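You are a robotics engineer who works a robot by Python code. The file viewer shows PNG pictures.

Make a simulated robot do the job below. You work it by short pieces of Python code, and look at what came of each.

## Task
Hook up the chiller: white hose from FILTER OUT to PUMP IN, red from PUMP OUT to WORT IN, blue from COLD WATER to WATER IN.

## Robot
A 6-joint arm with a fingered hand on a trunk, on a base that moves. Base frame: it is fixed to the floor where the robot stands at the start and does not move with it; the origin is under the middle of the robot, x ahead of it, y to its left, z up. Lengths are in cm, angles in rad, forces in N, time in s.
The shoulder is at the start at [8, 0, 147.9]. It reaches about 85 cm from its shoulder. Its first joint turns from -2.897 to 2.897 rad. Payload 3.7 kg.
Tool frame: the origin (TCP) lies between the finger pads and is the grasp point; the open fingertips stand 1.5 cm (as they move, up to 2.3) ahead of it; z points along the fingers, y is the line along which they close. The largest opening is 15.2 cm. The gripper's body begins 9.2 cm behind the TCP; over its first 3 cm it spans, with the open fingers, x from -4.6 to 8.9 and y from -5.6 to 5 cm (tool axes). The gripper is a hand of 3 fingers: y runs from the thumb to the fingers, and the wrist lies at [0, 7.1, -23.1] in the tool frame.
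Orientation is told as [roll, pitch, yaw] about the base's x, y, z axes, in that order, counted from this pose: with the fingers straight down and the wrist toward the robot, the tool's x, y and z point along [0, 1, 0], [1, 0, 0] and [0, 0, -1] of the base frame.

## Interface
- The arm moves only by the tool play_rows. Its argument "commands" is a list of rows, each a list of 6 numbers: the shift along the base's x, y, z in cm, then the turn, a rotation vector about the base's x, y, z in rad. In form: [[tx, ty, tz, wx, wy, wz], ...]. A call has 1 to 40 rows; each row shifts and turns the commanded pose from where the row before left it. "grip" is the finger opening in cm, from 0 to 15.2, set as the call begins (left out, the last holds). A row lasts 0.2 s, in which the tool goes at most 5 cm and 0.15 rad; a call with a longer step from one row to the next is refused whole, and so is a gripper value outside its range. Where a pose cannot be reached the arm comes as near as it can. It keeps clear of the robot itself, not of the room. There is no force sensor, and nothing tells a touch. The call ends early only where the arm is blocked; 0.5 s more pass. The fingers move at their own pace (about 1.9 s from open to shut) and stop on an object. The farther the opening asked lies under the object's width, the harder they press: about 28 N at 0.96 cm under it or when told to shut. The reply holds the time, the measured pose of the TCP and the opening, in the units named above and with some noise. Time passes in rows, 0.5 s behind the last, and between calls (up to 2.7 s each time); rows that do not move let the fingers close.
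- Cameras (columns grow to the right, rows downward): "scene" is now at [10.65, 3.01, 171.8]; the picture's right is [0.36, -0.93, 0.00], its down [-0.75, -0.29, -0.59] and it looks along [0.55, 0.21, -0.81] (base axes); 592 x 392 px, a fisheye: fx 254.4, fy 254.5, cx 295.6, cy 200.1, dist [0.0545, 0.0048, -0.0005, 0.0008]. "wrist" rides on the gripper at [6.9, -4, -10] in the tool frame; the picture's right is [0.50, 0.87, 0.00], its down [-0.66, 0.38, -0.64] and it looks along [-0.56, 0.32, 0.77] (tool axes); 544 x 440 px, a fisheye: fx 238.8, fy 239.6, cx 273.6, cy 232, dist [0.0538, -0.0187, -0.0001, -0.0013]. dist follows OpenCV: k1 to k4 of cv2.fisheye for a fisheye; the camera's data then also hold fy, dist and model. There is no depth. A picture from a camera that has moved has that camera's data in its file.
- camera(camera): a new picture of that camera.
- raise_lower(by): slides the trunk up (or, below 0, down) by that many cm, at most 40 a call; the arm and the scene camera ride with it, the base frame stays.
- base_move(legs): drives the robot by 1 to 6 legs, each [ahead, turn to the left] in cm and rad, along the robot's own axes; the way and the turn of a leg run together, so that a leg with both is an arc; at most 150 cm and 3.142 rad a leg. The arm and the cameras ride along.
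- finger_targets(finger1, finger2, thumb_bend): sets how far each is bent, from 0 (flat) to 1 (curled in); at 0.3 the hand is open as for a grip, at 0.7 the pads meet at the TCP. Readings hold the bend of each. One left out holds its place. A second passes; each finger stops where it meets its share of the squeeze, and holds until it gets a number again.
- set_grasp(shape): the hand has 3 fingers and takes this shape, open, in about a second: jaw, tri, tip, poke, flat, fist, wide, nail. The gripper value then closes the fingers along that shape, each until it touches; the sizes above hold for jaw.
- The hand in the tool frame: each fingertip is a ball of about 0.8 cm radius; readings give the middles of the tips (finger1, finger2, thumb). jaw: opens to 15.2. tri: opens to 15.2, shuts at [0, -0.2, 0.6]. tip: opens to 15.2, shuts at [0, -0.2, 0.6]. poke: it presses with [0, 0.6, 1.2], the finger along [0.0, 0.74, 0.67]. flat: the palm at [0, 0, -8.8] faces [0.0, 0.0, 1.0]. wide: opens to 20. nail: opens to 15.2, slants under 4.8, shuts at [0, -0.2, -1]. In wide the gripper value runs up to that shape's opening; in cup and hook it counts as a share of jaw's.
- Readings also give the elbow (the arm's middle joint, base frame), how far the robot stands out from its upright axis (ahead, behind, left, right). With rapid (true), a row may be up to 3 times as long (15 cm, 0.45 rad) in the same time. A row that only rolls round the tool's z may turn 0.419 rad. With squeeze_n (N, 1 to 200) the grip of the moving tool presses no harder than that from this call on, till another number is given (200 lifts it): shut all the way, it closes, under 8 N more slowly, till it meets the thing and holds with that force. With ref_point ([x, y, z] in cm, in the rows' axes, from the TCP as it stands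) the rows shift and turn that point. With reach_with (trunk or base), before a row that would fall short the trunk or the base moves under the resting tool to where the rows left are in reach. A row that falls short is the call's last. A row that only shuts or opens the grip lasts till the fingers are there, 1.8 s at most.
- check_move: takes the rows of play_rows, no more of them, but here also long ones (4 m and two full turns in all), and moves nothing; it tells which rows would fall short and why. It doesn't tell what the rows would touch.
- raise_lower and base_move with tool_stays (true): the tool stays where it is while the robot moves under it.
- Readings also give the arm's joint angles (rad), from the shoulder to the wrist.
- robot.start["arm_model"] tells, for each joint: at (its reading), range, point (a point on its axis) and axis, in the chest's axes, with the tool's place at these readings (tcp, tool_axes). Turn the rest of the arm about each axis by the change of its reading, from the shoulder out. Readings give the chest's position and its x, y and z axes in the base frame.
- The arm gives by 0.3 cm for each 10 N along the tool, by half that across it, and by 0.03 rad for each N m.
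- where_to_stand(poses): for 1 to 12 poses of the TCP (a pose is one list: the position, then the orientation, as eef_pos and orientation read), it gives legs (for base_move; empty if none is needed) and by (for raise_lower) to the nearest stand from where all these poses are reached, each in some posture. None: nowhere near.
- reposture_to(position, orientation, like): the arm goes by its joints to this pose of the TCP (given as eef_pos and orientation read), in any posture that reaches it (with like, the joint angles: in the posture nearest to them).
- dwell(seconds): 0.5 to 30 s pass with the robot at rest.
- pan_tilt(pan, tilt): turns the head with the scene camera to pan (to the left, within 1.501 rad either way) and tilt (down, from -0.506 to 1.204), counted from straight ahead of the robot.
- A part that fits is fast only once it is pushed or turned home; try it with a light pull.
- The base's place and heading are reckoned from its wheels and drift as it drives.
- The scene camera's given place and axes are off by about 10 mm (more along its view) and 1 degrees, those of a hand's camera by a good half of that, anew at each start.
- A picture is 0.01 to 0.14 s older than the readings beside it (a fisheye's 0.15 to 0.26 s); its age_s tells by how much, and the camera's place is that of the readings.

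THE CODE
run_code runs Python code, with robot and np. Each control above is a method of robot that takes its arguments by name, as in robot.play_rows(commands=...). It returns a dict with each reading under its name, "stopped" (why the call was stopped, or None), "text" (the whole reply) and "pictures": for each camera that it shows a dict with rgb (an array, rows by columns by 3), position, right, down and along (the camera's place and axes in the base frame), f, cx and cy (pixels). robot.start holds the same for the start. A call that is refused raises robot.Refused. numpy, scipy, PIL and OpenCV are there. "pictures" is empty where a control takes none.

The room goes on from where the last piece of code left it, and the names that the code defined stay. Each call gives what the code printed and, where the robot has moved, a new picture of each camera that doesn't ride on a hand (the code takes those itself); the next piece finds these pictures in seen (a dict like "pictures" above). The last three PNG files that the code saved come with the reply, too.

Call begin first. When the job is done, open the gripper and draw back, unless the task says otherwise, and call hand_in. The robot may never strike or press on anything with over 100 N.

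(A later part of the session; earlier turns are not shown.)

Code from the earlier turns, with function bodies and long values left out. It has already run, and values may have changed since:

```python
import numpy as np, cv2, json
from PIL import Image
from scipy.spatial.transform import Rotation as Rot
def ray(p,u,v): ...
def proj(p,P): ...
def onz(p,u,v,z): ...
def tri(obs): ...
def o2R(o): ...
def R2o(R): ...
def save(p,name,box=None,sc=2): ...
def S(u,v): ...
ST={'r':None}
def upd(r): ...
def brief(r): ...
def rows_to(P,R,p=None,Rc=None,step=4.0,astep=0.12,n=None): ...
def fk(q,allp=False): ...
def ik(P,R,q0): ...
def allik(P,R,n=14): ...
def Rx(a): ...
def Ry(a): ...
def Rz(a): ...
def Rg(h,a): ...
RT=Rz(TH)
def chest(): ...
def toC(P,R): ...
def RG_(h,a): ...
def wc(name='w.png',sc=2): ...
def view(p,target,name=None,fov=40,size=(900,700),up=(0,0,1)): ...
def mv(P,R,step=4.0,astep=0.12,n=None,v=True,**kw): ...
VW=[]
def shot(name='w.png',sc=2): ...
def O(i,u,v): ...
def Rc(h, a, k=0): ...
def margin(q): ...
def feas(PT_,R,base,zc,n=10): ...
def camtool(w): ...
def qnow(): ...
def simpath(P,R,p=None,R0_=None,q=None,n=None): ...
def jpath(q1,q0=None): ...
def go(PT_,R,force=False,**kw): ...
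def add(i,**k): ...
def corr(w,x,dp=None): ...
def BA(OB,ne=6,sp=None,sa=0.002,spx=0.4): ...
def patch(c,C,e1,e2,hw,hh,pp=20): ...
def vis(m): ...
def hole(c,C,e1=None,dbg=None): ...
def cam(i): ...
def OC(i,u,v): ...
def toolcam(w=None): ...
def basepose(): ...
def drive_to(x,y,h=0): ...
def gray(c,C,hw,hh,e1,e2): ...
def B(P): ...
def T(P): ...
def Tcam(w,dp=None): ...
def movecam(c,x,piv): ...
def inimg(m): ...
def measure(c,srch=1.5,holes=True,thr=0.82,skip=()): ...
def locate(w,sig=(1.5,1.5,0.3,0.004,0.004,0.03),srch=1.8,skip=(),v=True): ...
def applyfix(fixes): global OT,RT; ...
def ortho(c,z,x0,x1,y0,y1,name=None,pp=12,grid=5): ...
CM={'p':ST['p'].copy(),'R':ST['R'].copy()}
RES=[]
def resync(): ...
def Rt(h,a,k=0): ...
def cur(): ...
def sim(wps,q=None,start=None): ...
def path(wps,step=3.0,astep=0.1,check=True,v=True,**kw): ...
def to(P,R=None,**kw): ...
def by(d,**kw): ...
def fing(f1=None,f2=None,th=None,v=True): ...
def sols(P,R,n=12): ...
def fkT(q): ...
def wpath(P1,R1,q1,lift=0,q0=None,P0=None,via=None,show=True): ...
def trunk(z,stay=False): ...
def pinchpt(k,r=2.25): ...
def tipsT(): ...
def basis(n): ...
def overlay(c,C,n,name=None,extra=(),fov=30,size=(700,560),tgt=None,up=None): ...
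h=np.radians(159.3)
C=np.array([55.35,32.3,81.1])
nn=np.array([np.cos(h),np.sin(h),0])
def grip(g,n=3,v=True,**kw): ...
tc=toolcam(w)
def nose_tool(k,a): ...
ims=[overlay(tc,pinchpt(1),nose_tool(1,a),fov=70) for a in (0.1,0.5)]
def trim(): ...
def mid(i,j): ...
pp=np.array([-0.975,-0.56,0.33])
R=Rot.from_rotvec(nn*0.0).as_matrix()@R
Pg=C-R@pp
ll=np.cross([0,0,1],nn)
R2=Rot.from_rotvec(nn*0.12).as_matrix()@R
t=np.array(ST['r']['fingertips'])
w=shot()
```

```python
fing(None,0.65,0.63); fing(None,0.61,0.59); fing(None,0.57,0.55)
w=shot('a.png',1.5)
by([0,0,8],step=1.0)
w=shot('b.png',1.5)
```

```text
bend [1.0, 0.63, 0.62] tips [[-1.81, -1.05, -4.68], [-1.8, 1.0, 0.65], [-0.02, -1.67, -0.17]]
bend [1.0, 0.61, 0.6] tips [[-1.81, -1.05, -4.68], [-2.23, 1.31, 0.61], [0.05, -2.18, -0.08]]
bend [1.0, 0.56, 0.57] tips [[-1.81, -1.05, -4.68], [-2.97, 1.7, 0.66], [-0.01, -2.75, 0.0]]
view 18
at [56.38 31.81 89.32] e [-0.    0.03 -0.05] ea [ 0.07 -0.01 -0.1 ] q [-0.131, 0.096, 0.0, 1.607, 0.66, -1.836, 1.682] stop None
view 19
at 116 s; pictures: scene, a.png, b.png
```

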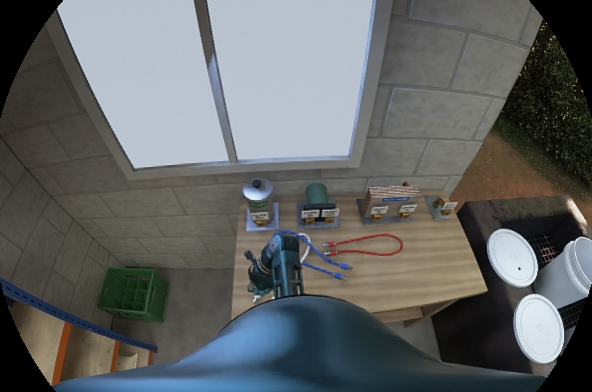

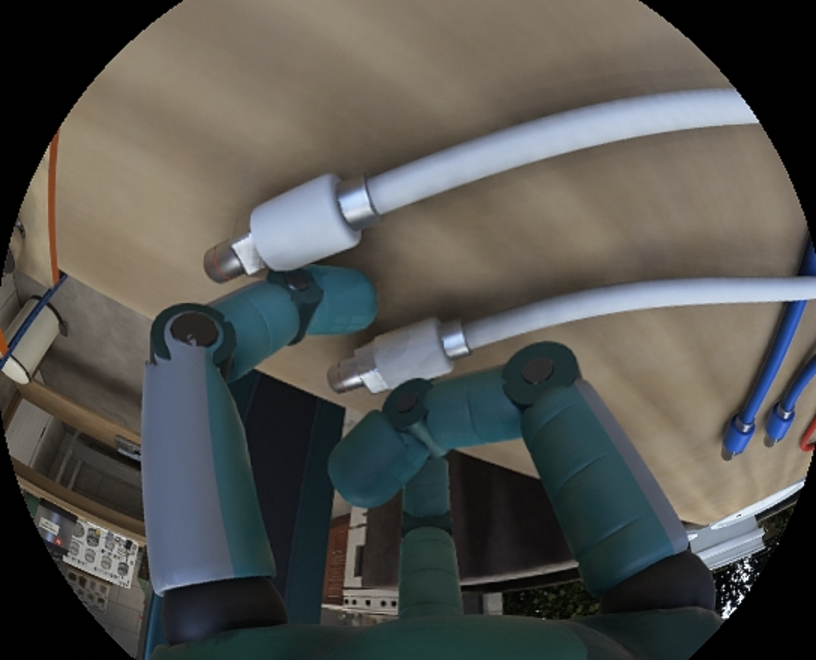

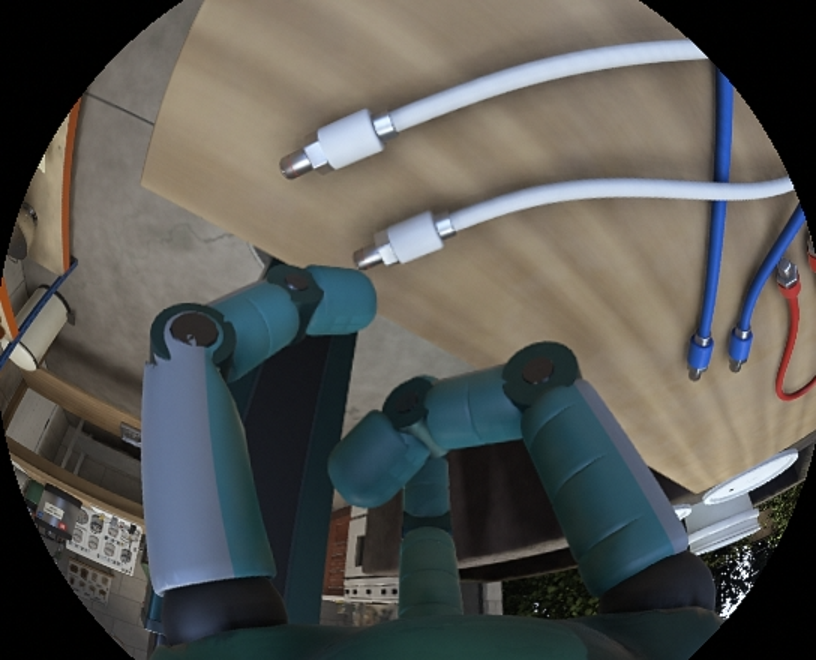

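```python
from scipy.optimize import minimize
from scipy.ndimage import map_coordinates
def silh(o,C,n):
    # silhouette points, outward normals (3D) and weights for sleeve, nose, ferrule
    v=o-C; s0=v@n; vp=v-s0*n; d=np.linalg.norm(vp); a=vp/d; b=np.cross(n,a); P=[];N=[];Wt=[]
    for (s1,s2,r,m,wt) in [(-1.05,1.05,1.1,9,1.0),(2.5,3.35,0.6,5,0.8),(-1.95,-1.6,0.65,2,0.5)]:
        ca=r/d; sa=np.sqrt(1-ca**2)
        for sg in(1,-1):
            nr=ca*a+sg*sa*b
            for s_ in np.linspace(s1,s2,m): P.append(C+n*s_+r*nr); N.append(nr); Wt.append(wt)
    # sleeve rims on the camera's side, nose tip, ferrule end
    for s_,r,sg,ths,wt in [(1.2,1.08,1,np.linspace(-1.2,1.2,7),0.8),(-1.2,1.08,-1,np.linspace(-1.2,1.2,7),0.5),(3.6,0.5,1,np.linspace(-.9,.9,5),0.8),(-2.0,0.65,-1,np.linspace(-.9,.9,3),0.4)]:
        for t in ths: P.append(C+n*s_+r*(np.cos(t)*a+np.sin(t)*b)); N.append(n*sg); Wt.append(wt)
    return np.array(P),np.array(N),np.array(Wt)
def prep(c,sig):
    return cv2.GaussianBlur(np.sqrt(c['rgb'].astype(np.float32)/255),(0,0),sig)
def escore(c,I,C,n,dl=0.8):
    P,N,Wt=silh(c['position'],C,n); uv=proj(c,P); nv=proj(c,P+0.05*N)-uv; nv/=np.linalg.norm(nv,axis=1)[:,None]+1e-9
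    def sm(q): return np.stack([map_coordinates(I[...,k],[q[:,1],q[:,0]],order=1,mode='nearest') for k in range(3)],1)
    g=np.linalg.norm(sm(uv+dl*nv)-sm(uv-dl*nv),axis=1)
    return (Wt*np.sqrt(g+0.005)).sum()/Wt.sum()
def dirv(h,p=0): return np.array([np.cos(h)*np.cos(p),np.sin(h)*np.cos(p),np.sin(p)])
def fit_table(cs,x,y,h,z=81.1,free=False):
    X=np.array([x,y,h*4]+([z,0] if free else []))
    def un(X): return np.array([X[0],X[1],X[3] if free else z]),dirv(X[2]/4,X[4]/4 if free else 0)
    for sig,dl,st in((2.0,2.0,0.3),(0.7,0.8,0.08)):
        Is=[prep(c,sig) for c in cs]
        o=minimize(lambda X:-sum(escore(c,I,*un(X),dl) for c,I in zip(cs,Is)),X,method='Nelder-Mead',options=dict(initial_simplex=np.vstack([X,X+st*np.eye(len(X))]),xatol=0.005,fatol=1e-5)); X=o.x
    C,n=un(X); print('plug',C,'h %.1f pitch %.1f score %.3f'%(np.degrees(X[2]/4),np.degrees(np.arcsin(n[2])),-o.fun/len(cs))); return C,n,X[2]/4
def plug_px(c,ctr,tip,sc=2,**kw):
    A=onz(c,ctr[0]/sc,ctr[1]/sc,81.1); Bq=onz(c,tip[0]/sc,tip[1]/sc,81.1); d=Bq-A
    return fit_table([c],A[0],A[1],np.arctan2(d[1],d[0]),**kw)
c=Tcam(VW[19])
CR,nR,hR=plug_px(c,(415,237),(357,261),1.5); CL,nL,hL=plug_px(c,(350,136),(281,168),1.5)
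fit_table([c,Tcam(VW[18])],*CL[:2],hL,free=True)
fit_table([Tcam(VW[13]),Tcam(VW[14]),Tcam(VW[15])],57.2,36.1,2.74,free=True)
Image.fromarray(np.hstack([overlay(c,CR,nR,size=(500,400)),overlay(c,CL,nL,size=(500,400))])).save('a.png')
```

```text
plug [55.34 31.71 81.1 ] h 163.7 pitch 0.0 score 0.312
plug [57.69 37.42 81.1 ] h 149.4 pitch 0.0 score 0.376
plug [57.53 37.4  80.72] h 147.6 pitch 5.5 score 0.413
plug [57.07 36.08 80.57] h 154.5 pitch 8.0 score 0.384
at 116 s; pictures: a.png
```

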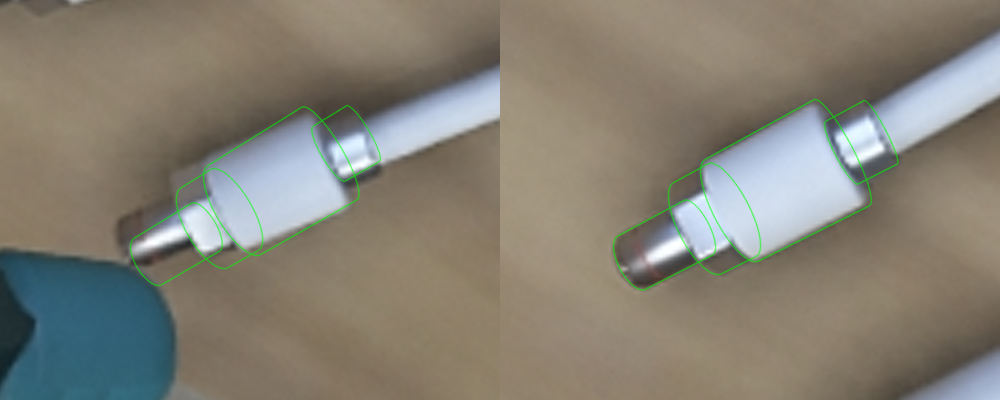

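```python
RT_OLD=Rz(0.228)
def oldcam(i):
    c=cam(i); c['position']=RT_OLD.T@c['position']
    for k in('right','down','along'): c[k]=RT_OLD.T@c[k]
    return c
DIM=dict(R=1.1,hl=1.2,rn=0.6,tip=3.6,rf=0.65,end=-2.0)
def silh(o,C,n,D=None):
    D=D or DIM
    v=o-C; s0=v@n; vp=v-s0*n; d=np.linalg.norm(vp); a=vp/d; b=np.cross(n,a); P=[];N=[];Wt=[]
    for (s1,s2,r,m,wt) in [(-D['hl']+.15,D['hl']-.15,D['R'],9,1.0),(2.5,3.25,D['rn'],5,0.6),(-1.95,-1.6,D['rf'],2,0.5)]:
        ca=r/d; sa=np.sqrt(1-ca**2)
        for sg in(1,-1):
            nr=ca*a+sg*sa*b
            for s_ in np.linspace(s1,s2,m): P.append(C+n*s_+r*nr); N.append(nr); Wt.append(wt)
    fr=1 if s0<3.6 else -1
    for s_,r,sg,ths,wt,sd in [(D['hl'],D['R']-.03,1,np.linspace(-1.2,1.2,7),0.8,1),(-D['hl'],D['R']-.03,-1,np.linspace(-1.2,1.2,7),0.5,1),(D['tip'],D['rn']-.15,1,np.linspace(-.9,.9,5),0.8,fr),(D['end'],D['rf'],-1,np.linspace(-.9,.9,3),0.4,1)]:
        for t in ths: P.append(C+n*s_+r*(sd*np.cos(t)*a+np.sin(t)*b)); N.append(n*sg); Wt.append(wt)
    return np.array(P),np.array(N),np.array(Wt)
for nm,ids,X0 in [('red near',[1,2,4,5,7,8,9],[73.6,8.6,np.radians(95)*4,81.2,0]),('red far',[1,2,4,5,7,8,9],[77.5,8.7,np.radians(93)*4,81.2,0]),('blue',[0,1,2,4,5,6,7],[67.6,6.0,np.radians(-114)*4,81.2,0])]:
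    cs=[oldcam(i) for i in ids]; D0=dict(R=1.1,hl=1.2,rn=0.6,tip=3.6,rf=0.65,end=-2.0); DIM=dict(D0)
    C_,n_,h_=fit_table(cs,X0[0],X0[1],X0[2]/4,free=True)
    Is=[prep(c_,0.7) for c_ in cs]; ks=list(D0)
    def f(X):
        DIM.update(zip(ks,X[5:])); return -sum(escore(c_,I,X[[0,1,3]],dirv(X[2]/4,X[4]/4)) for c_,I in zip(cs,Is))
    X=np.r_[C_[0],C_[1],h_*4,C_[2],np.arcsin(n_[2])*4,list(D0.values())]
    o=minimize(f,X,method='Nelder-Mead',options=dict(initial_simplex=np.vstack([X,X+0.06*np.eye(len(X))]),maxfev=1200,xatol=.005,fatol=1e-4)); X=o.x
    print(nm,X[[0,1,3]],np.degrees(X[[2,4]]/4),dict(zip(ks,np.round(X[5:],2).tolist())),o.fun/len(cs))
    if nm=='red near': Image.fromarray(np.hstack([overlay(cs[j],X[[0,1,3]],dirv(X[2]/4,X[4]/4),size=(400,400),fov=24,up=(0,0,1)) for j in (1,5,6)])).save('a.png')
```

```text
plug [73.66  8.65 81.15] h 99.6 pitch 6.7 score 0.336
red near [73.65  8.66 81.19] [100.83   9.46] {'R': 1.02, 'hl': 1.24, 'rn': 0.52, 'tip': 3.53, 'rf': 0.66, 'end': -2.0} -0.36285156872056146
plug [77.59  8.72 81.02] h 96.6 pitch 2.6 score 0.344
red far [77.55  8.72 81.1 ] [97.42  4.13] {'R': 1.02, 'hl': 1.23, 'rn': 0.52, 'tip': 3.58, 'rf': 0.65, 'end': -2.01} -0.36782572507456834
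plug [67.58  5.8  80.99] h -109.9 pitch 5.9 score 0.313
blue [67.49  5.82 81.33] [-113.98    8.76] {'R': 1.0, 'hl': 1.24, 'rn': 0.23, 'tip': 3.49, 'rf': 0.57, 'end': -2.02} -0.3910420862829082
at 116 s; pictures: a.png
```

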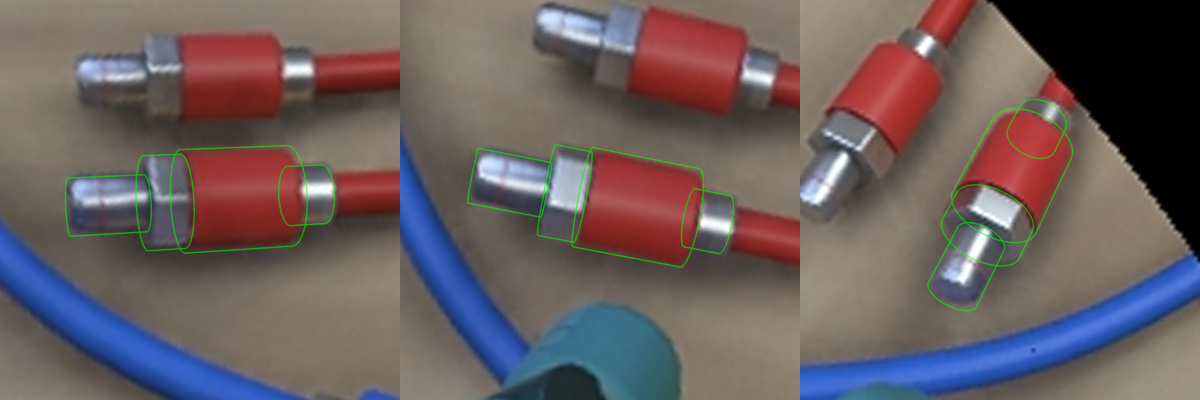

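```python
DIM=dict(R=1.03,hl=1.24,rn=0.54,tip=3.56,rf=0.65,end=-2.0)
PARTS=[(-2.0,-1.24,0.65),(-1.24,1.24,1.03),(1.24,2.0,1.0),(2.0,3.56,0.55)]
def fit_table(cs,x,y,h,z=81.15,free=False,pitch=0.1,starts=(0,-0.12,0.12)):
    def un(X): return np.array([X[0],X[1],X[3] if free else z]),dirv(X[2]/4,X[4]/4 if free else pitch)
    II={sig:[prep(c,sig) for c in cs] for sig in(1.6,0.7)}; best=None
    for dh in starts:
        X=np.array([x,y,(h+dh)*4]+([z,pitch*4] if free else []))
        for sig,dl,st in((1.6,1.6,0.25),(0.7,0.8,0.08)):
            o=minimize(lambda X:-sum(escore(c,I,*un(X),dl) for c,I in zip(cs,II[sig])),X,method='Nelder-Mead',options=dict(initial_simplex=np.vstack([X,X+st*np.eye(len(X))]),xatol=0.005,fatol=1e-5)); X=o.x
        if best is None or o.fun<best.fun: best=o
    X=best.x; C,n=un(X); print('plug',C,'h %.1f pitch %.1f score %.3f'%(np.degrees(X[2]/4),np.degrees(np.arcsin(n[2])),-best.fun/len(cs))); return C,n,X[2]/4
grip(8.0,8); grip(4.4,6)
h=np.radians(157); R=Rt(h,0.0,1.5); JP=np.array([0,-0.46,0.6])
to(np.array([55.35,31.75,81.1])-R@JP+[0,0,4],R)
w=shot(None); c=Tcam(w)
CR,nR,hR=fit_table([c],55.35,31.75,h)
overlay(c,CR,nR,'a.png',fov=70);
```

```text
bend [0.49, 0.49, 0.49] tips [[4.14, 2.33, 0.59], [-4.21, 2.44, 0.58], [0.04, -4.88, 0.53]] 7.98
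bend [0.59, 0.59, 0.59] tips [[2.52, 1.53, 0.61], [-2.62, 1.48, 0.55], [-0.01, -2.94, 0.59]] 4.26
at [55.21 31.33 85.67] e [ 0.04  0.01 -0.03] ea [-0.04 -0.11 -0.17] q [-0.093, -0.143, 0.0, 1.731, 0.646, -1.304, 1.93] stop None
view 20
plug [55.43 31.78 81.15] h 152.3 pitch 5.7 score 0.397
at 123 s; pictures: scene, a.png
```

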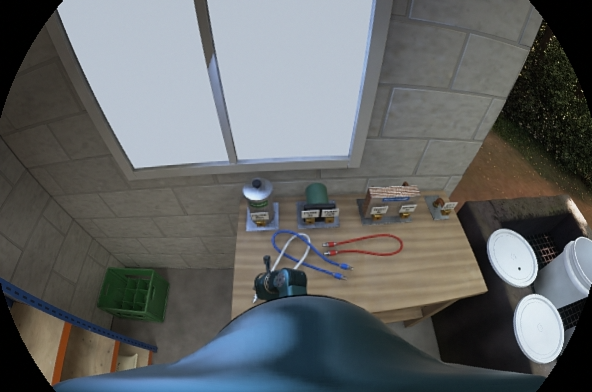

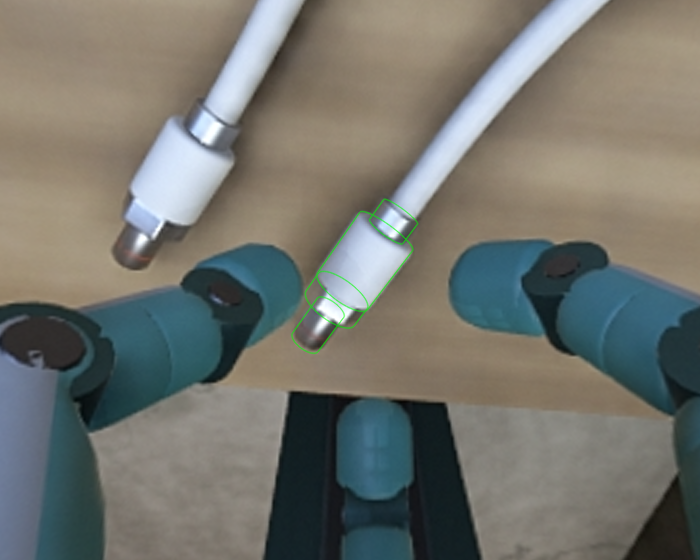

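```python
R=Rt(hR,0.05,1.5); Pg=np.array([CR[0],CR[1],81.08])-R@JP
to(Pg+[0,0,2],R); to(Pg,R,step=0.7); print(tipsT())
grip(0,8,squeeze_n=15); print(tipsT())
w=shot('a.png',1.5)
by([0,0,3],step=1); print(ST['r']['fingertips'])
w=shot('b.png',1.5)
```

```text
at [55.34 31.34 83.77] e [ 0.1  -0.02  0.09] ea [-0.    0.   -0.11] q [-0.08, -0.113, 0.0, 1.623, 0.66, -1.234, 1.967] stop None
at [55.38 31.31 81.8 ] e [ 0.14 -0.05  0.12] ea [-0.06 -0.23 -0.05] q [-0.079, -0.103, 0.0, 1.538, 0.679, -1.175, 1.915] stop None
[[56.89 28.84 81.09]
 [52.35 31.24 81.37]
 [56.71 33.93 81.21]]
bend [0.68, 0.67, 0.62] tips [[1.18, 0.71, 0.46], [-1.37, 0.87, 0.39], [-0.07, -2.38, 0.67]] 2.66
[[55.99 30.06 81.09]
 [53.67 31.11 81.29]
 [56.32 33.38 80.96]]
view 21
at [55.36 31.39 84.65] e [ 0.12  0.03 -0.03] ea [-0.    0.   -0.17] q [-0.079, -0.12, 0.0, 1.667, 0.653, -1.265, 1.99] stop None
[[1.18, 0.71, 0.46], [-1.34, 0.71, 0.29], [-0.07, -2.38, 0.67]]
view 22
at 129 s; pictures: scene, a.png, b.png
```

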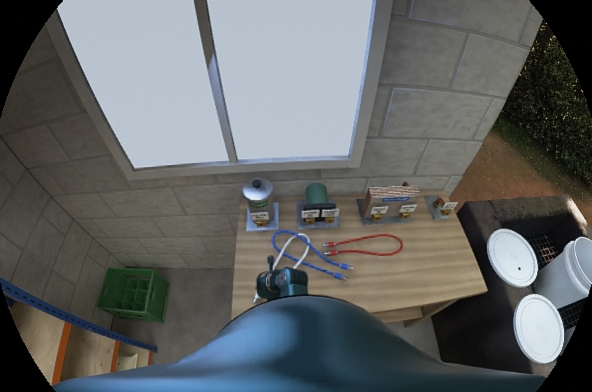

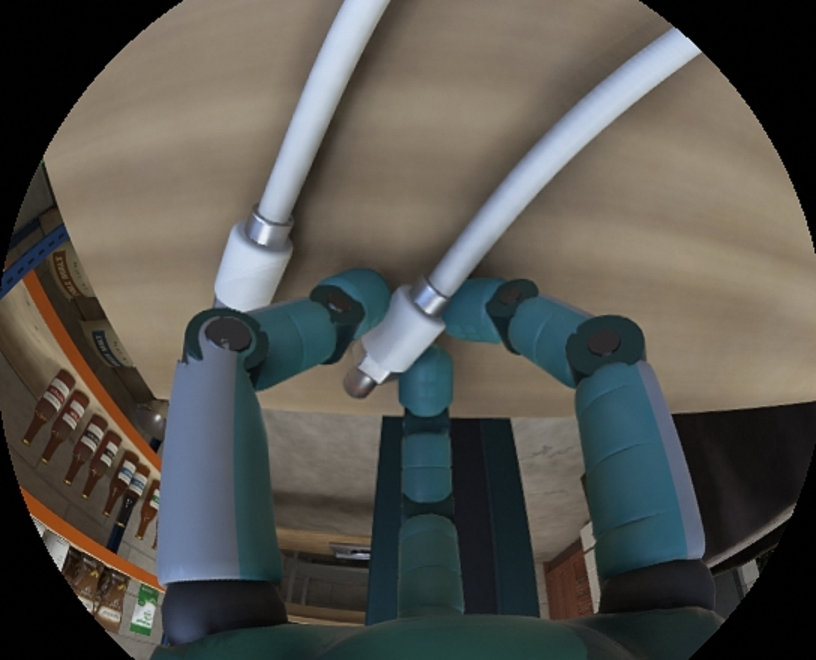

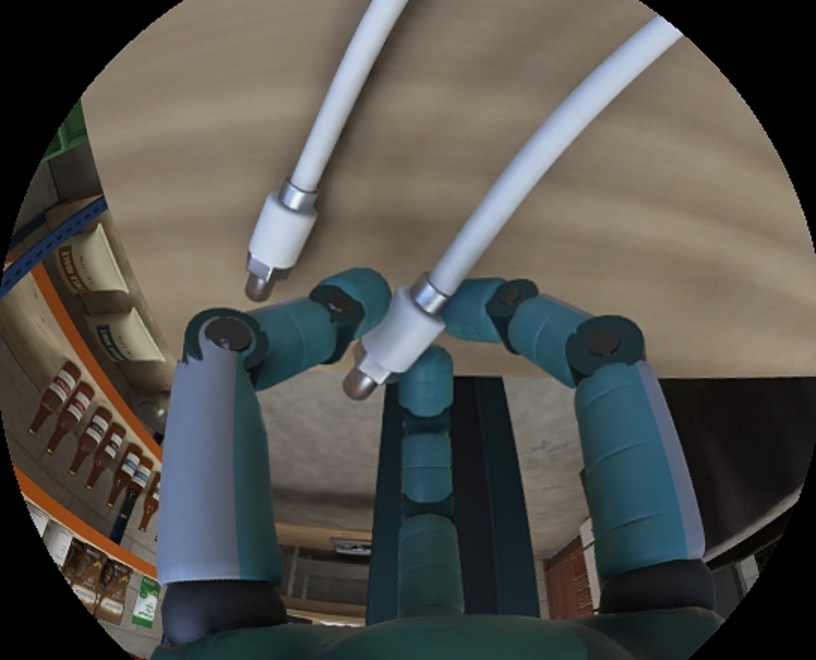

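```python
def fit_hand(ws,C0,n0,starts=((0,0),(0.6,0),(-0.6,0),(0,0.15),(0,-0.15)),v=True):
    cs=[toolcam(w) for w in ws]; n0=np.array(n0,float)/np.linalg.norm(n0); C0=np.array(C0,float)
    vd=C0-cs[0]['position']; vd/=np.linalg.norm(vd); e1=np.cross(vd,n0); e1/=np.linalg.norm(e1); e2=np.cross(e1,vd); e3=np.cross(e1,n0)
    def un(X):
        n=n0+X[3]/3*e1+X[4]*e3; return C0+X[0]*e1+X[1]*e2+X[2]*4*vd,n/np.linalg.norm(n)
    II={sig:[prep(c,sig) for c in cs] for sig in(1.8,0.7)}; res=[]
    for dd,da in starts:
        X=np.array([0,0,dd/4,0,da])
        for sig,dl,st in((1.8,1.8,0.15),(0.7,0.8,0.05),(0.7,0.8,0.02)):
            o=minimize(lambda X:-sum(escore(c,I,*un(X),dl) for c,I in zip(cs,II[sig])),X,method='Nelder-Mead',options=dict(initial_simplex=np.vstack([X,X+st*np.eye(len(X))]),xatol=0.002,fatol=1e-5)); X=o.x
        res.append((o.fun/len(cs),*un(X)))
    res.sort(key=lambda t:t[0])
    if v:
        for f_,C,n in res[:3]: print('score %.4f'%-f_,'C',C,'n',np.round(n,3).tolist(),'tip',C+n*3.56)
    return res[0][1],res[0][2]
tc=toolcam(VW[22])
def ontool(tc,uv,z,sc=1.5): return onz(tc,uv[0]/sc,uv[1]/sc,z)
A=ontool(tc,(404,333),-0.2); Bq=ontool(tc,(354,392),-0.2); print(A,Bq)
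Ch,nh=fit_hand([VW[22]],A,Bq-A)
overlay(tc,Ch,nh,'a.png',fov=36);
```

```text
[-0.03 -0.88 -0.2 ] [-3.55 -1.18 -0.2 ]
score 0.3732 C [-0.8  -0.45  1.07] n [-0.962, -0.176, -0.207] tip [-4.22 -1.07  0.33]
score 0.3732 C [-0.8  -0.44  1.08] n [-0.962, -0.176, -0.208] tip [-4.23 -1.07  0.34]
score 0.3415 C [-1.01 -0.46  1.09] n [-0.978, 0.035, 0.207] tip [-4.49 -0.33  1.82]
at 129 s; pictures: a.png
```

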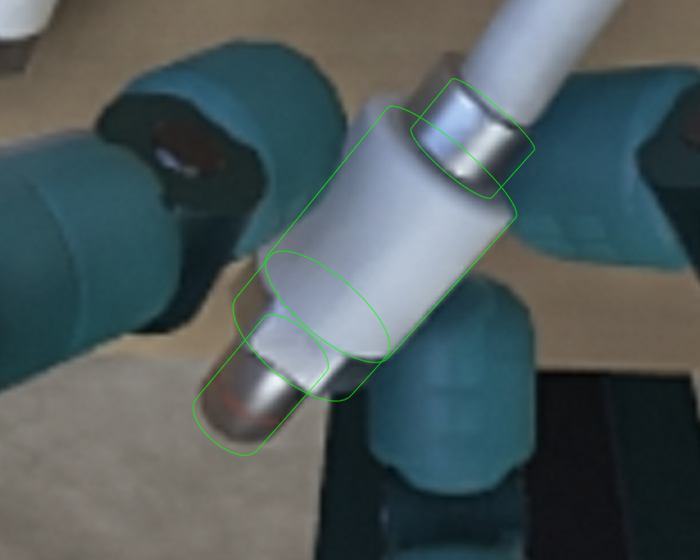

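```python
def prep(c,sig):
    L=np.log(cv2.GaussianBlur(c['rgb'].astype(np.float32),(0,0),sig)+12)
    g=L.mean(2)
    return np.dstack([(L[...,0]-L[...,2])*1.0,(L[...,0]-L[...,1])*0.8,g*0.22])
Ch,nh=fit_hand([VW[22],VW[21]],A+[-0.4,0.2,0.6],Bq-A)
I=prep(tc,0.7); v_=np.clip(np.dstack([I[...,0]*200+128]*3),0,255).astype(np.uint8); t2=dict(tc); t2['rgb']=v_
Image.fromarray(np.hstack([overlay(tc,Ch,nh,fov=30,size=(600,600)),overlay(t2,Ch,nh,fov=30,size=(600,600))])).save('a.png')
```

```text
score 0.3556 C [-0.15 -0.81  0.24] n [-0.991, -0.11, -0.083] tip [-3.68 -1.2  -0.06]
score 0.3556 C [-0.15 -0.81  0.24] n [-0.99, -0.11, -0.084] tip [-3.68 -1.2  -0.06]
score 0.3556 C [-0.15 -0.81  0.24] n [-0.99, -0.11, -0.084] tip [-3.68 -1.2  -0.06]
at 129 s; pictures: a.png
```

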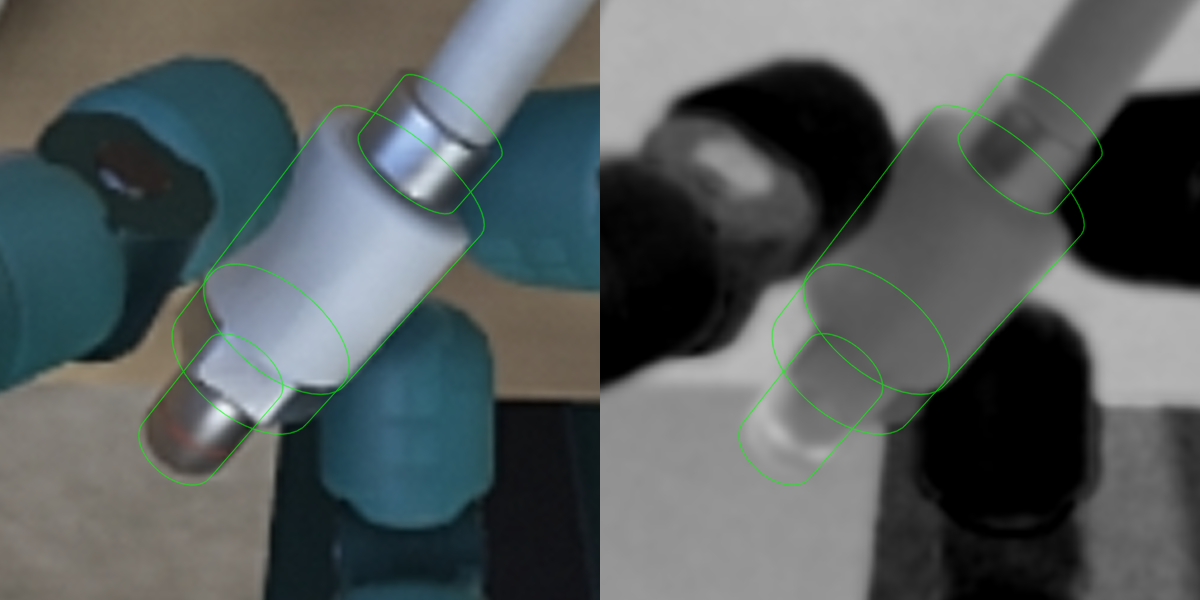

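```python
p,R=cur()
to([54,27,92],R,step=2); to([52,18,99],Rz(0.3)@R,step=2)
w=shot('w.png',1.5)
for P,hd in (([56,12,81.7],-70),([56,12,81.7],-90),([57,8,81.7],-80)):
    print(P,hd,sols(P,Rt(np.radians(hd),0.05,1.5)),sols(P,Rt(np.radians(hd),0.55,1.5)))
```

```text
at [54.18 27.03 91.97] e [ 0.18  0.03 -0.03] ea [ 0.1  -0.05 -0.17] q [0.099, -0.152, 0.0, 1.977, 0.672, -1.593, 2.021] stop None
Traceback (most recent call last):
  File "code39", line 3, in <module>
    to([54,27,92],R,step=2); to([52,18,99],Rz(0.3)@R,step=2)
                             ~~^^^^^^^^^^^^^^^^^^^^^^^^^^^^^
  File "code22", line 31, in to
    def to(P,R=None,**kw): return path([(np.array(P,float),cur()[1] if R is None else R)],**kw)
                                  ~~~~^^^^^^^^^^^^^^^^^^^^^^^^^^^^^^^^^^^^^^^^^^^^^^^^^^^^^^^^^
  File "code22", line 19, in path
    if i['err']>0.1 or i['maxstep']>0.6: raise Exception('path bad %s %s'%(q,i))
                                         ^^^^^^^^^^^^^^^^^^^^^^^^^^^^^^^^^^^^^^^
Exception: path bad [ 0.37 -0.09  0.    2.1   0.75 -2.01  1.72] {'maxstep': 0.13, 'err': 4.1, 'margin': 0.0}
at 131 s; pictures: scene
```

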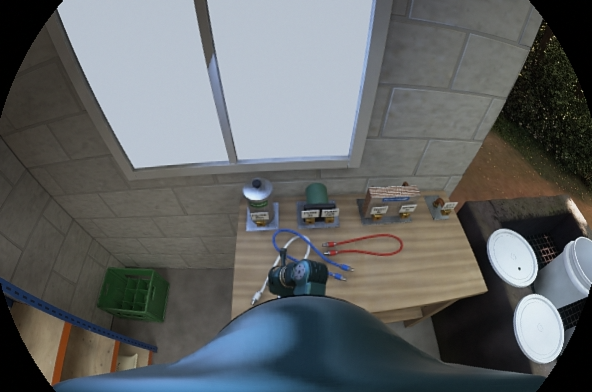

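```python
def scene(name='s.png',box=(215,165,475,325),sc=4):
    p=robot.camera(camera='scene')['pictures']['scene']; save(p,name,box,sc); return p
scene(); w=shot('w.png',1.5)
for P,hd in (([56,12,81.7],-70),([56,12,81.7],-90),([57,8,81.7],-80)):
    print(P,hd,sols(P,Rt(np.radians(hd),0.05,1.5)),sols(P,Rt(np.radians(hd),0.55,1.5)))
```

```text
view 23
[56, 12, 81.7] -70 [array([ 0.19,  0.22,  0.  ,  1.15, -0.43, -1.92, -0.6 ])] [array([-0.11,  0.1 ,  0.  ,  1.16, -0.63, -1.86, -0.08])]
[56, 12, 81.7] -90 [array([ 0.24,  0.27,  0.  ,  1.07, -0.25, -2.  , -0.3 ])] [array([-0.06,  0.27,  0.  ,  0.94, -0.44, -1.94,  0.21])]
[57, 8, 81.7] -80 [array([ 0.31,  0.32,  0.  ,  0.98, -0.39, -1.89, -0.53])] [array([ 0.03,  0.22,  0.  ,  1.  , -0.61, -1.84, -0.02])]
at 132 s; pictures: scene, s.png, w.png
```

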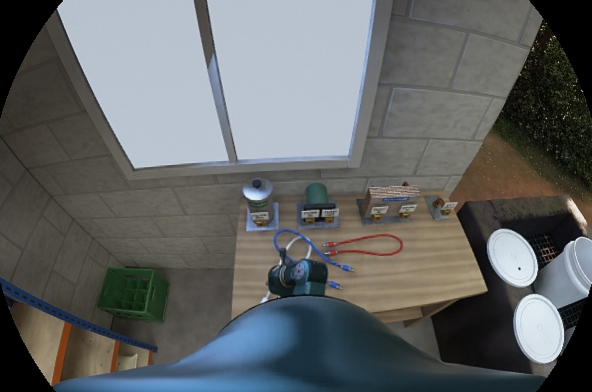

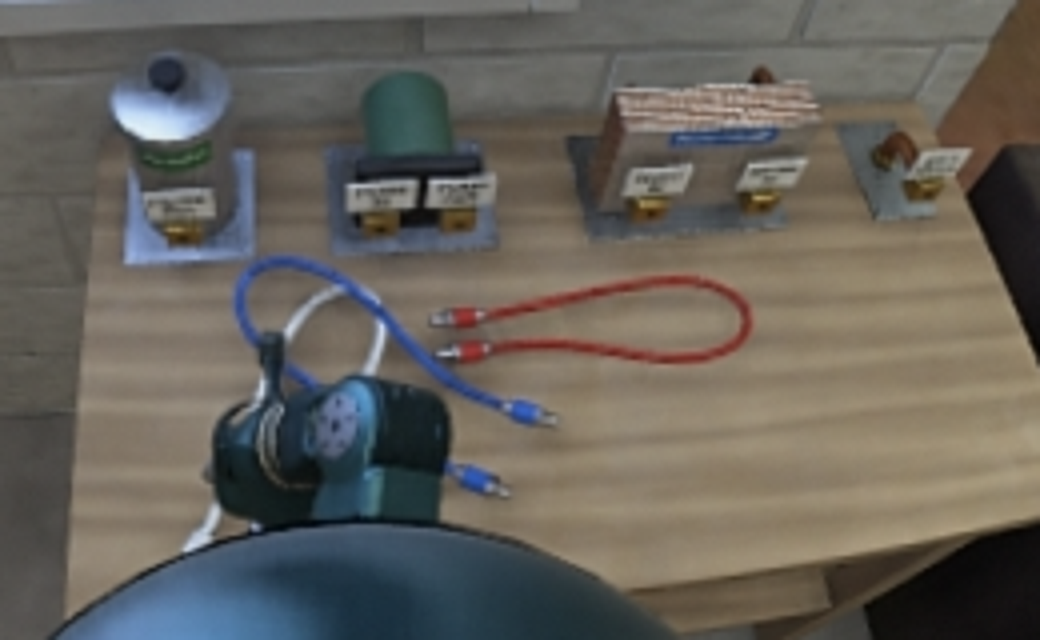

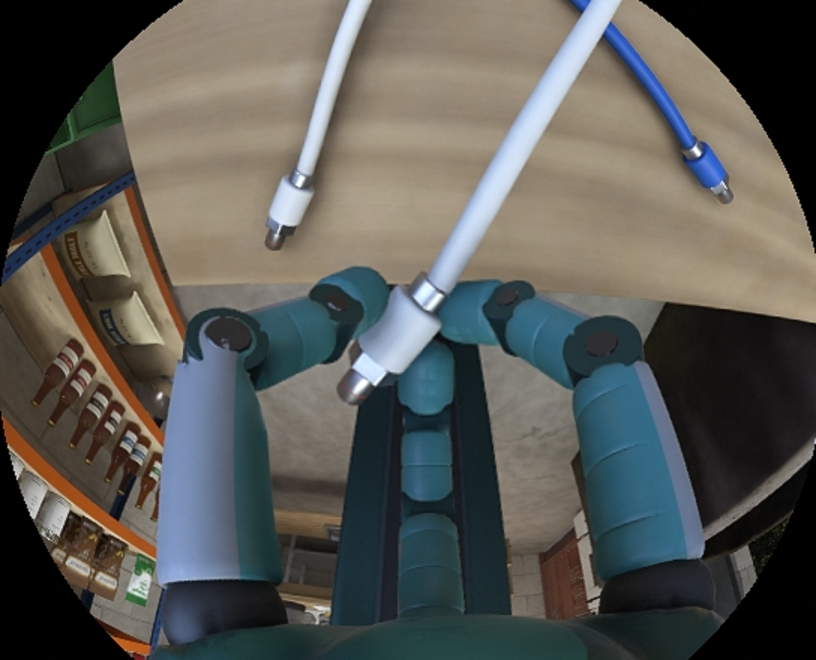

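```python
tc=toolcam(VW[23]); print(ST['r']['fingertips'])
Ch,nh=fit_hand([VW[23]],Ch,nh+[0,0,-0.2])
overlay(tc,Ch,nh,'a.png',fov=30,size=(600,600));
```

```text
[[1.12, 0.55, 0.39], [-1.14, 0.65, 0.19], [0.01, -2.41, 0.6]]
score 0.3842 C [-0.3  -0.86  0.34] n [-0.969, -0.123, -0.213] tip [-3.75 -1.29 -0.41]
score 0.3842 C [-0.3  -0.85  0.34] n [-0.969, -0.123, -0.213] tip [-3.75 -1.29 -0.41]
score 0.3842 C [-0.3  -0.86  0.34] n [-0.97, -0.123, -0.212] tip [-3.75 -1.29 -0.42]
at 132 s; pictures: a.png
```

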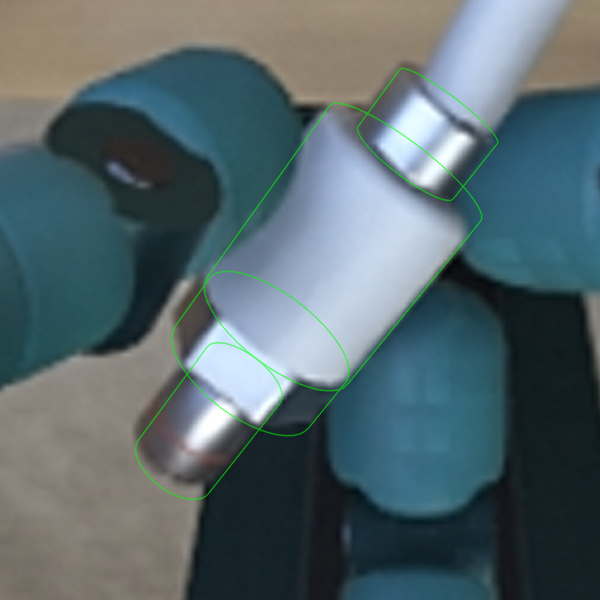

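```python
grip(0,3,squeeze_n=22)
to([52,24,97],Rt(np.radians(160),-0.45,1.5),step=2)
to([50,22,104],Rt(np.radians(175),-0.7,1.5),step=2)
scene(); w=shot('w.png',1.5); print(ST['r']['fingertips'])
```

```text
bend [0.69, 0.71, 0.62] tips [[1.01, 0.64, 0.42], [-0.95, 0.45, 0.15], [0.01, -2.41, 0.6]] 2.51
at [52.68 25.07 95.42] e [ 0.68  1.07 -1.58] ea [ 3.64  8.3  -2.22] q [0.133, -0.382, 0.0, 2.253, 0.635, -1.454, 1.733] stop None
!! resync s z of: [0.0, -0.698]
trunk travel left (down, up): [-82.1, 1.9]
robot x, y, heading: [13.13, 28.27, 0.185]
stands out: [40.1, 26.8, 30.4, 30.4]
chest position: [13.31, 28.16, 146.02]
chest axes: [[0.9831, 0.1833, 0.0004], [-0.1833, 0.9831, -0.0001], [-0.0004, 0.0, 1.0]]
head pan, tilt: [0.0, 0.901]
at [52.67 25.   95.43] e [ 2.67  3.   -8.57] ea [  5.82  22.79 -16.95] q [0.133, -0.38, 0.0, 2.25, 0.635, -1.454, 1.733] stop None
!! resync  of: [0.0, -0.698]
trunk travel left (down, up): [-82.1, 1.9]
robot x, y, heading: [13.13, 28.27, 0.185]
stands out: [40.1, 26.8, 30.4, 30.4]
chest position: [13.35, 28.18, 146.02]
chest axes: [[0.9831, 0.1833, 0.0001], [-0.1833, 0.9831, -0.0001], [-0.0001, 0.0001, 1.0]]
head pan, tilt: [0.0, 0.901]
view 24
[[0.93, 0.46, 0.4], [-0.74, 0.49, 0.03], [-0.03, -2.49, 0.72]]
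at 136 s; pictures: scene, s.png, w.png
```

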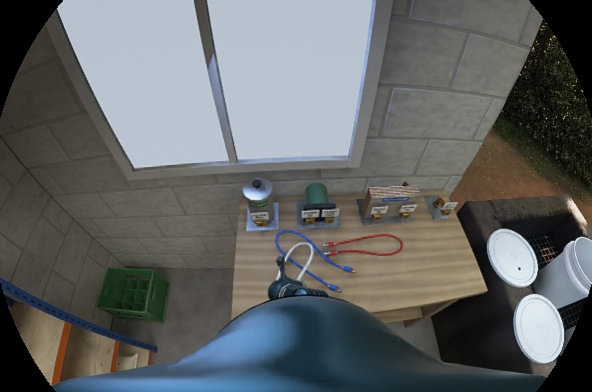

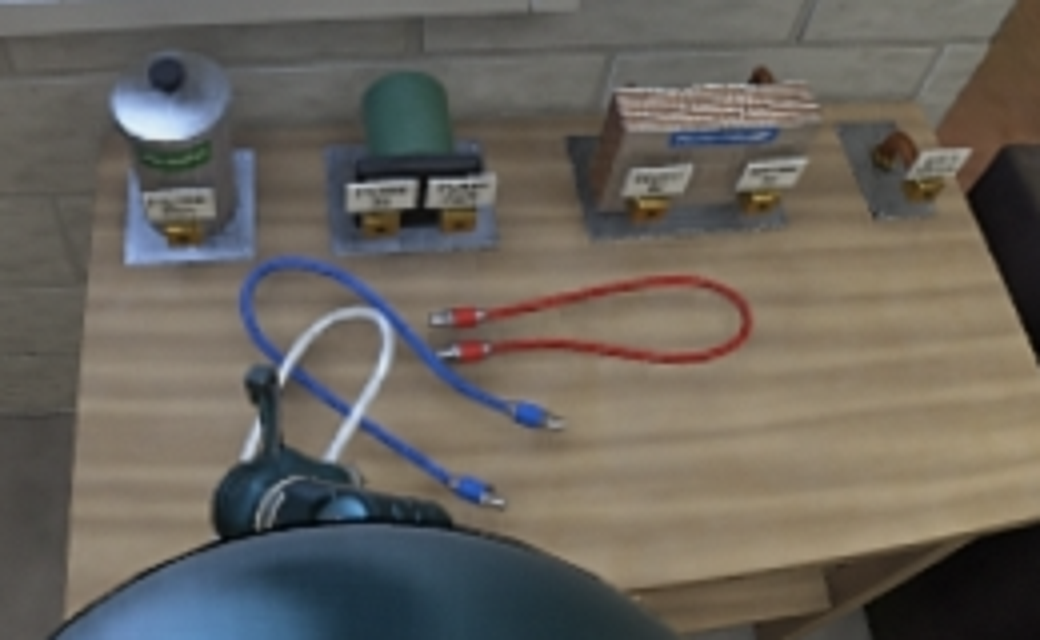

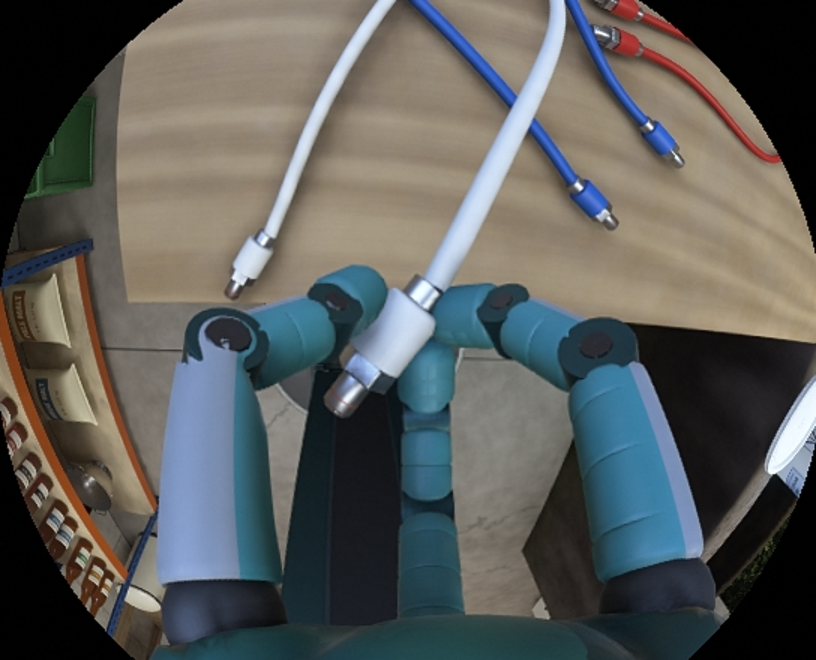

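```python
print(ST['r']['text'][:900])
tc=toolcam(VW[24])
Ch,nh=fit_hand([VW[24]],Ch,nh+[0,0,-0.2])
a=overlay(tc,Ch,nh,fov=30,size=(500,500))
r=upd(robot.dwell(seconds=5)); print(r['fingertips']); w=shot(None); tc=toolcam(w)
Ch,nh=fit_hand([w],Ch,nh)
Image.fromarray(np.hstack([a,overlay(tc,Ch,nh,fov=30,size=(500,500))])).save('a.png')
```

```text
time: 134.7
eef_pos: [45.33, 36.55, 95.33]
orientation: [0.291, 0.005, -1.723]
gripper_width: 2.5
shape: jaw
bend: [0.7, 0.71, 0.62]
fingertips: [[0.93, 0.46, 0.4], [-0.74, 0.49, 0.03], [-0.03, -2.49, 0.72]]
joint angles: [0.133, -0.38, 0.0, 2.25, 0.635, -1.454, 1.733]
elbow: [11.98, 29.05, 113.06]
out of reach, approached as far as the arm can: row 1 (row 1: the arm would meet the robot's body; short by 1.6 cm and 0.087 rad)
joints allow a turn about the tool's z of: [0.0, -0.698]
trunk travel left (down, up): [-82.1, 1.9]
robot x, y, heading: [13.13, 28.27, 0.185]
stands out: [40.1, 26.8, 30.4, 30.4]
chest position: [13.35, 28.18, 146.02]
chest axes: [[0.9831, 0.1833, 0.0001], [-0.1833, 0.9831, -0.0001], [-0.0001, 0.0001, 1.0]]
head pan, tilt: [0.0, 0.901]
score 0.4101 C [-0.56 -0.96  0.31] n [-0.81, -0.301, -0.503] tip [-3.44 -2.03 -1.48]
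score 0.4101 C [-0.56 -0.96  0.31] n [-0.81, -0.301, -0.503] tip [-3.44 -2.03 -1.48]
score 0.4101 C [-0.56 -0.96  0.31] n [-0.81, -0.301, -0.503] tip [-3.44 -2.03 -1.48]
[[0.83, 0.54, 0.31], [-0.84, 0.42, 0.02], [-0.03, -2.49, 0.72]]
view 25
score 0.4078 C [-0.68 -0.97  0.32] n [-0.735, -0.324, -0.596] tip [-3.29 -2.12 -1.8 ]
score 0.4078 C [-0.68 -0.97  0.32] n [-0.735, -0.324, -0.595] tip [-3.3  -2.12 -1.8 ]
score 0.4078 C [-0.68 -0.97  0.32] n [-0.736, -0.323, -0.595] tip [-3.3  -2.12 -1.8 ]
at 143 s; pictures: scene, a.png
```

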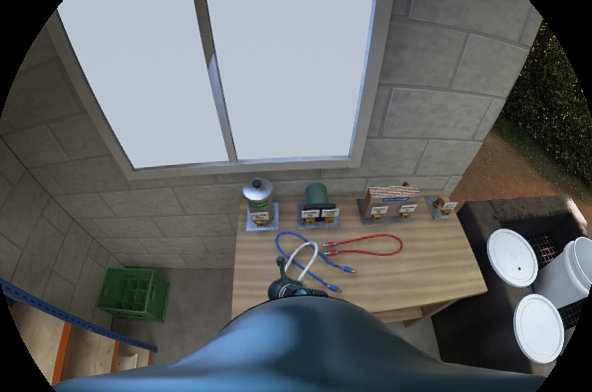

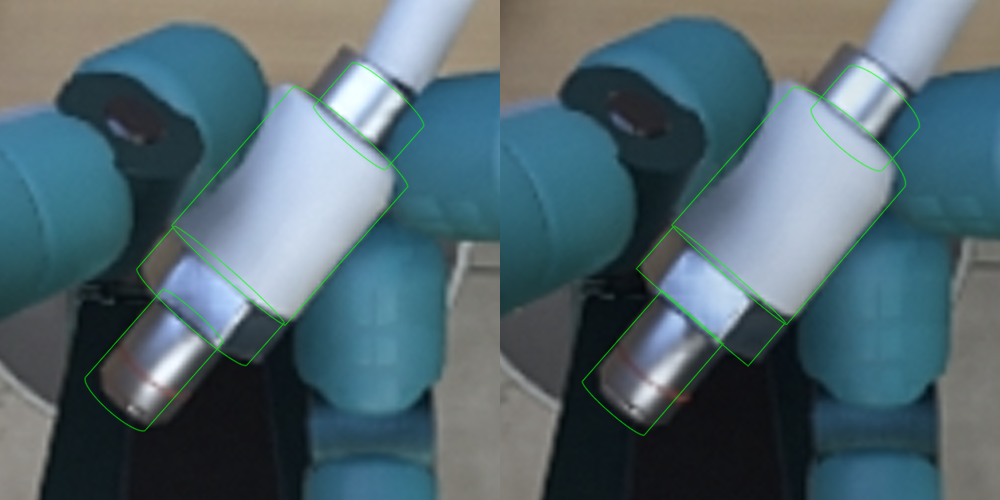

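```python
def rows_for(wps,step=3.0,astep=0.1):
    rows=[]; p,R=CM['p'],CM['R']
    for P_,R_ in wps:
        rows+=rows_to(B(P_),RT@R_,p,R,step=step,astep=astep); p,R=B(P_),RT@R_
    return rows
def chk(wps):
    rows=rows_for(wps,step=30,astep=0.5)
    if len(rows)>40: rows=rows_for(wps[1::2]+[wps[-1]],step=30,astep=0.5)
    r=robot.check_move(commands=rows); print(r['text'][:500]); return r
for P,a in (([55,-8,84],0.4),([55,-8,84],0.7),([55,-4,84],0.5)):
    print(P,a,sols(P,Rt(-np.pi/2,a,1.5)))
print(qnow())
P1=[55,-5,86]; R1=Rt(-1.45,0.5,1.5); S_=sols(P1,R1); print(S_)
wps=wpath(P1,R1,S_[0],via=[2,0,5]); print(sim(wps)); r=chk(wps)
```

```text
[55, -8, 84] 0.4 [array([ 0.54,  0.43,  0.  ,  0.82, -0.66, -1.71, -0.38])]
[55, -8, 84] 0.7 [array([ 0.41,  0.39,  0.  ,  0.75, -0.82, -1.65, -0.04])]
[55, -4, 84] 0.5 [array([ 0.4 ,  0.32,  0.  ,  0.97, -0.68, -1.79, -0.24])]
[ 0.13 -0.38  0.    2.25  0.64 -1.45  1.73]
[array([ 0.42,  0.25,  0.  ,  1.15, -0.75, -1.78, -0.43])]
wrist x max 57.5 z min 107.8; elbow x max 34.2 zmin 111.8; toolz_z max -0.62; err 0.00 margin 0.24
(array([ 0.42,  0.25,  0.  ,  1.15, -0.75, -1.78, -0.43]), {'maxstep': 0.1, 'err': 0.0, 'margin': 0.22})
would fall short: row 2 (row 2: the arm would meet the robot's body; short by 1.8 cm and 0.157 rad; another posture of the arm reaches the last pose; with reach_with the robot looks for a place from which the rows are in reach)
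fingertips at the last pose, as now bent (base frame): [[55.0, 8.7, 85.2], [55.3, 7.5, 86.3], [52.5, 6.8, 85.3]]
at 143 s; pictures: scene
```

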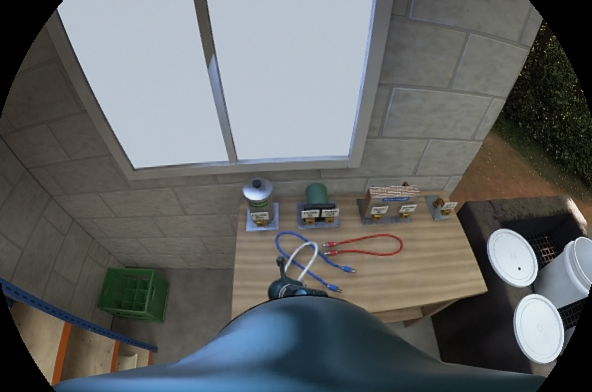

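```python
by([4,-4,0])
wps=wpath(P1,R1,S_[0],via=[1,0,3]); r=chk(wps)
if 'fall short' not in r['text']:
    path(wps[:len(wps)//2],step=2); scene('a.png',sc=3)
    path(wps[len(wps)//2:],step=2); scene('b.png',sc=3); w=shot('w.png',1.5)
```

```text
at [56.72 21.   95.07] e [ 0.05  0.   -0.36] ea [ 0.11 -0.04 -0.11] q [0.284, -0.229, 0.0, 2.129, 0.689, -1.567, 1.637] stop None
wrist x max 57.8 z min 107.6; elbow x max 34.5 zmin 111.8; toolz_z max -0.67; err 0.00 margin 0.24
every row is in reach
fingertips at the last pose, as now bent (base frame): [[54.9, 8.7, 85.2], [55.4, 7.5, 86.3], [52.5, 6.8, 85.3]]
at [56.75  8.64 94.  ] e [-0.13 -0.12  0.02] ea [ 0.53 -0.1  -0.18] q [0.269, -0.227, 0.0, 2.04, 0.023, -1.669, 0.653] stop None
at [55.1  -4.89 85.86] e [ 0.1   0.11 -0.14] ea [-0.07  0.11 -0.17] q [0.421, 0.257, 0.0, 1.143, -0.747, -1.785, -0.421] stop None
view 26
at 153 s; pictures: scene, a.png, b.png, w.png
```

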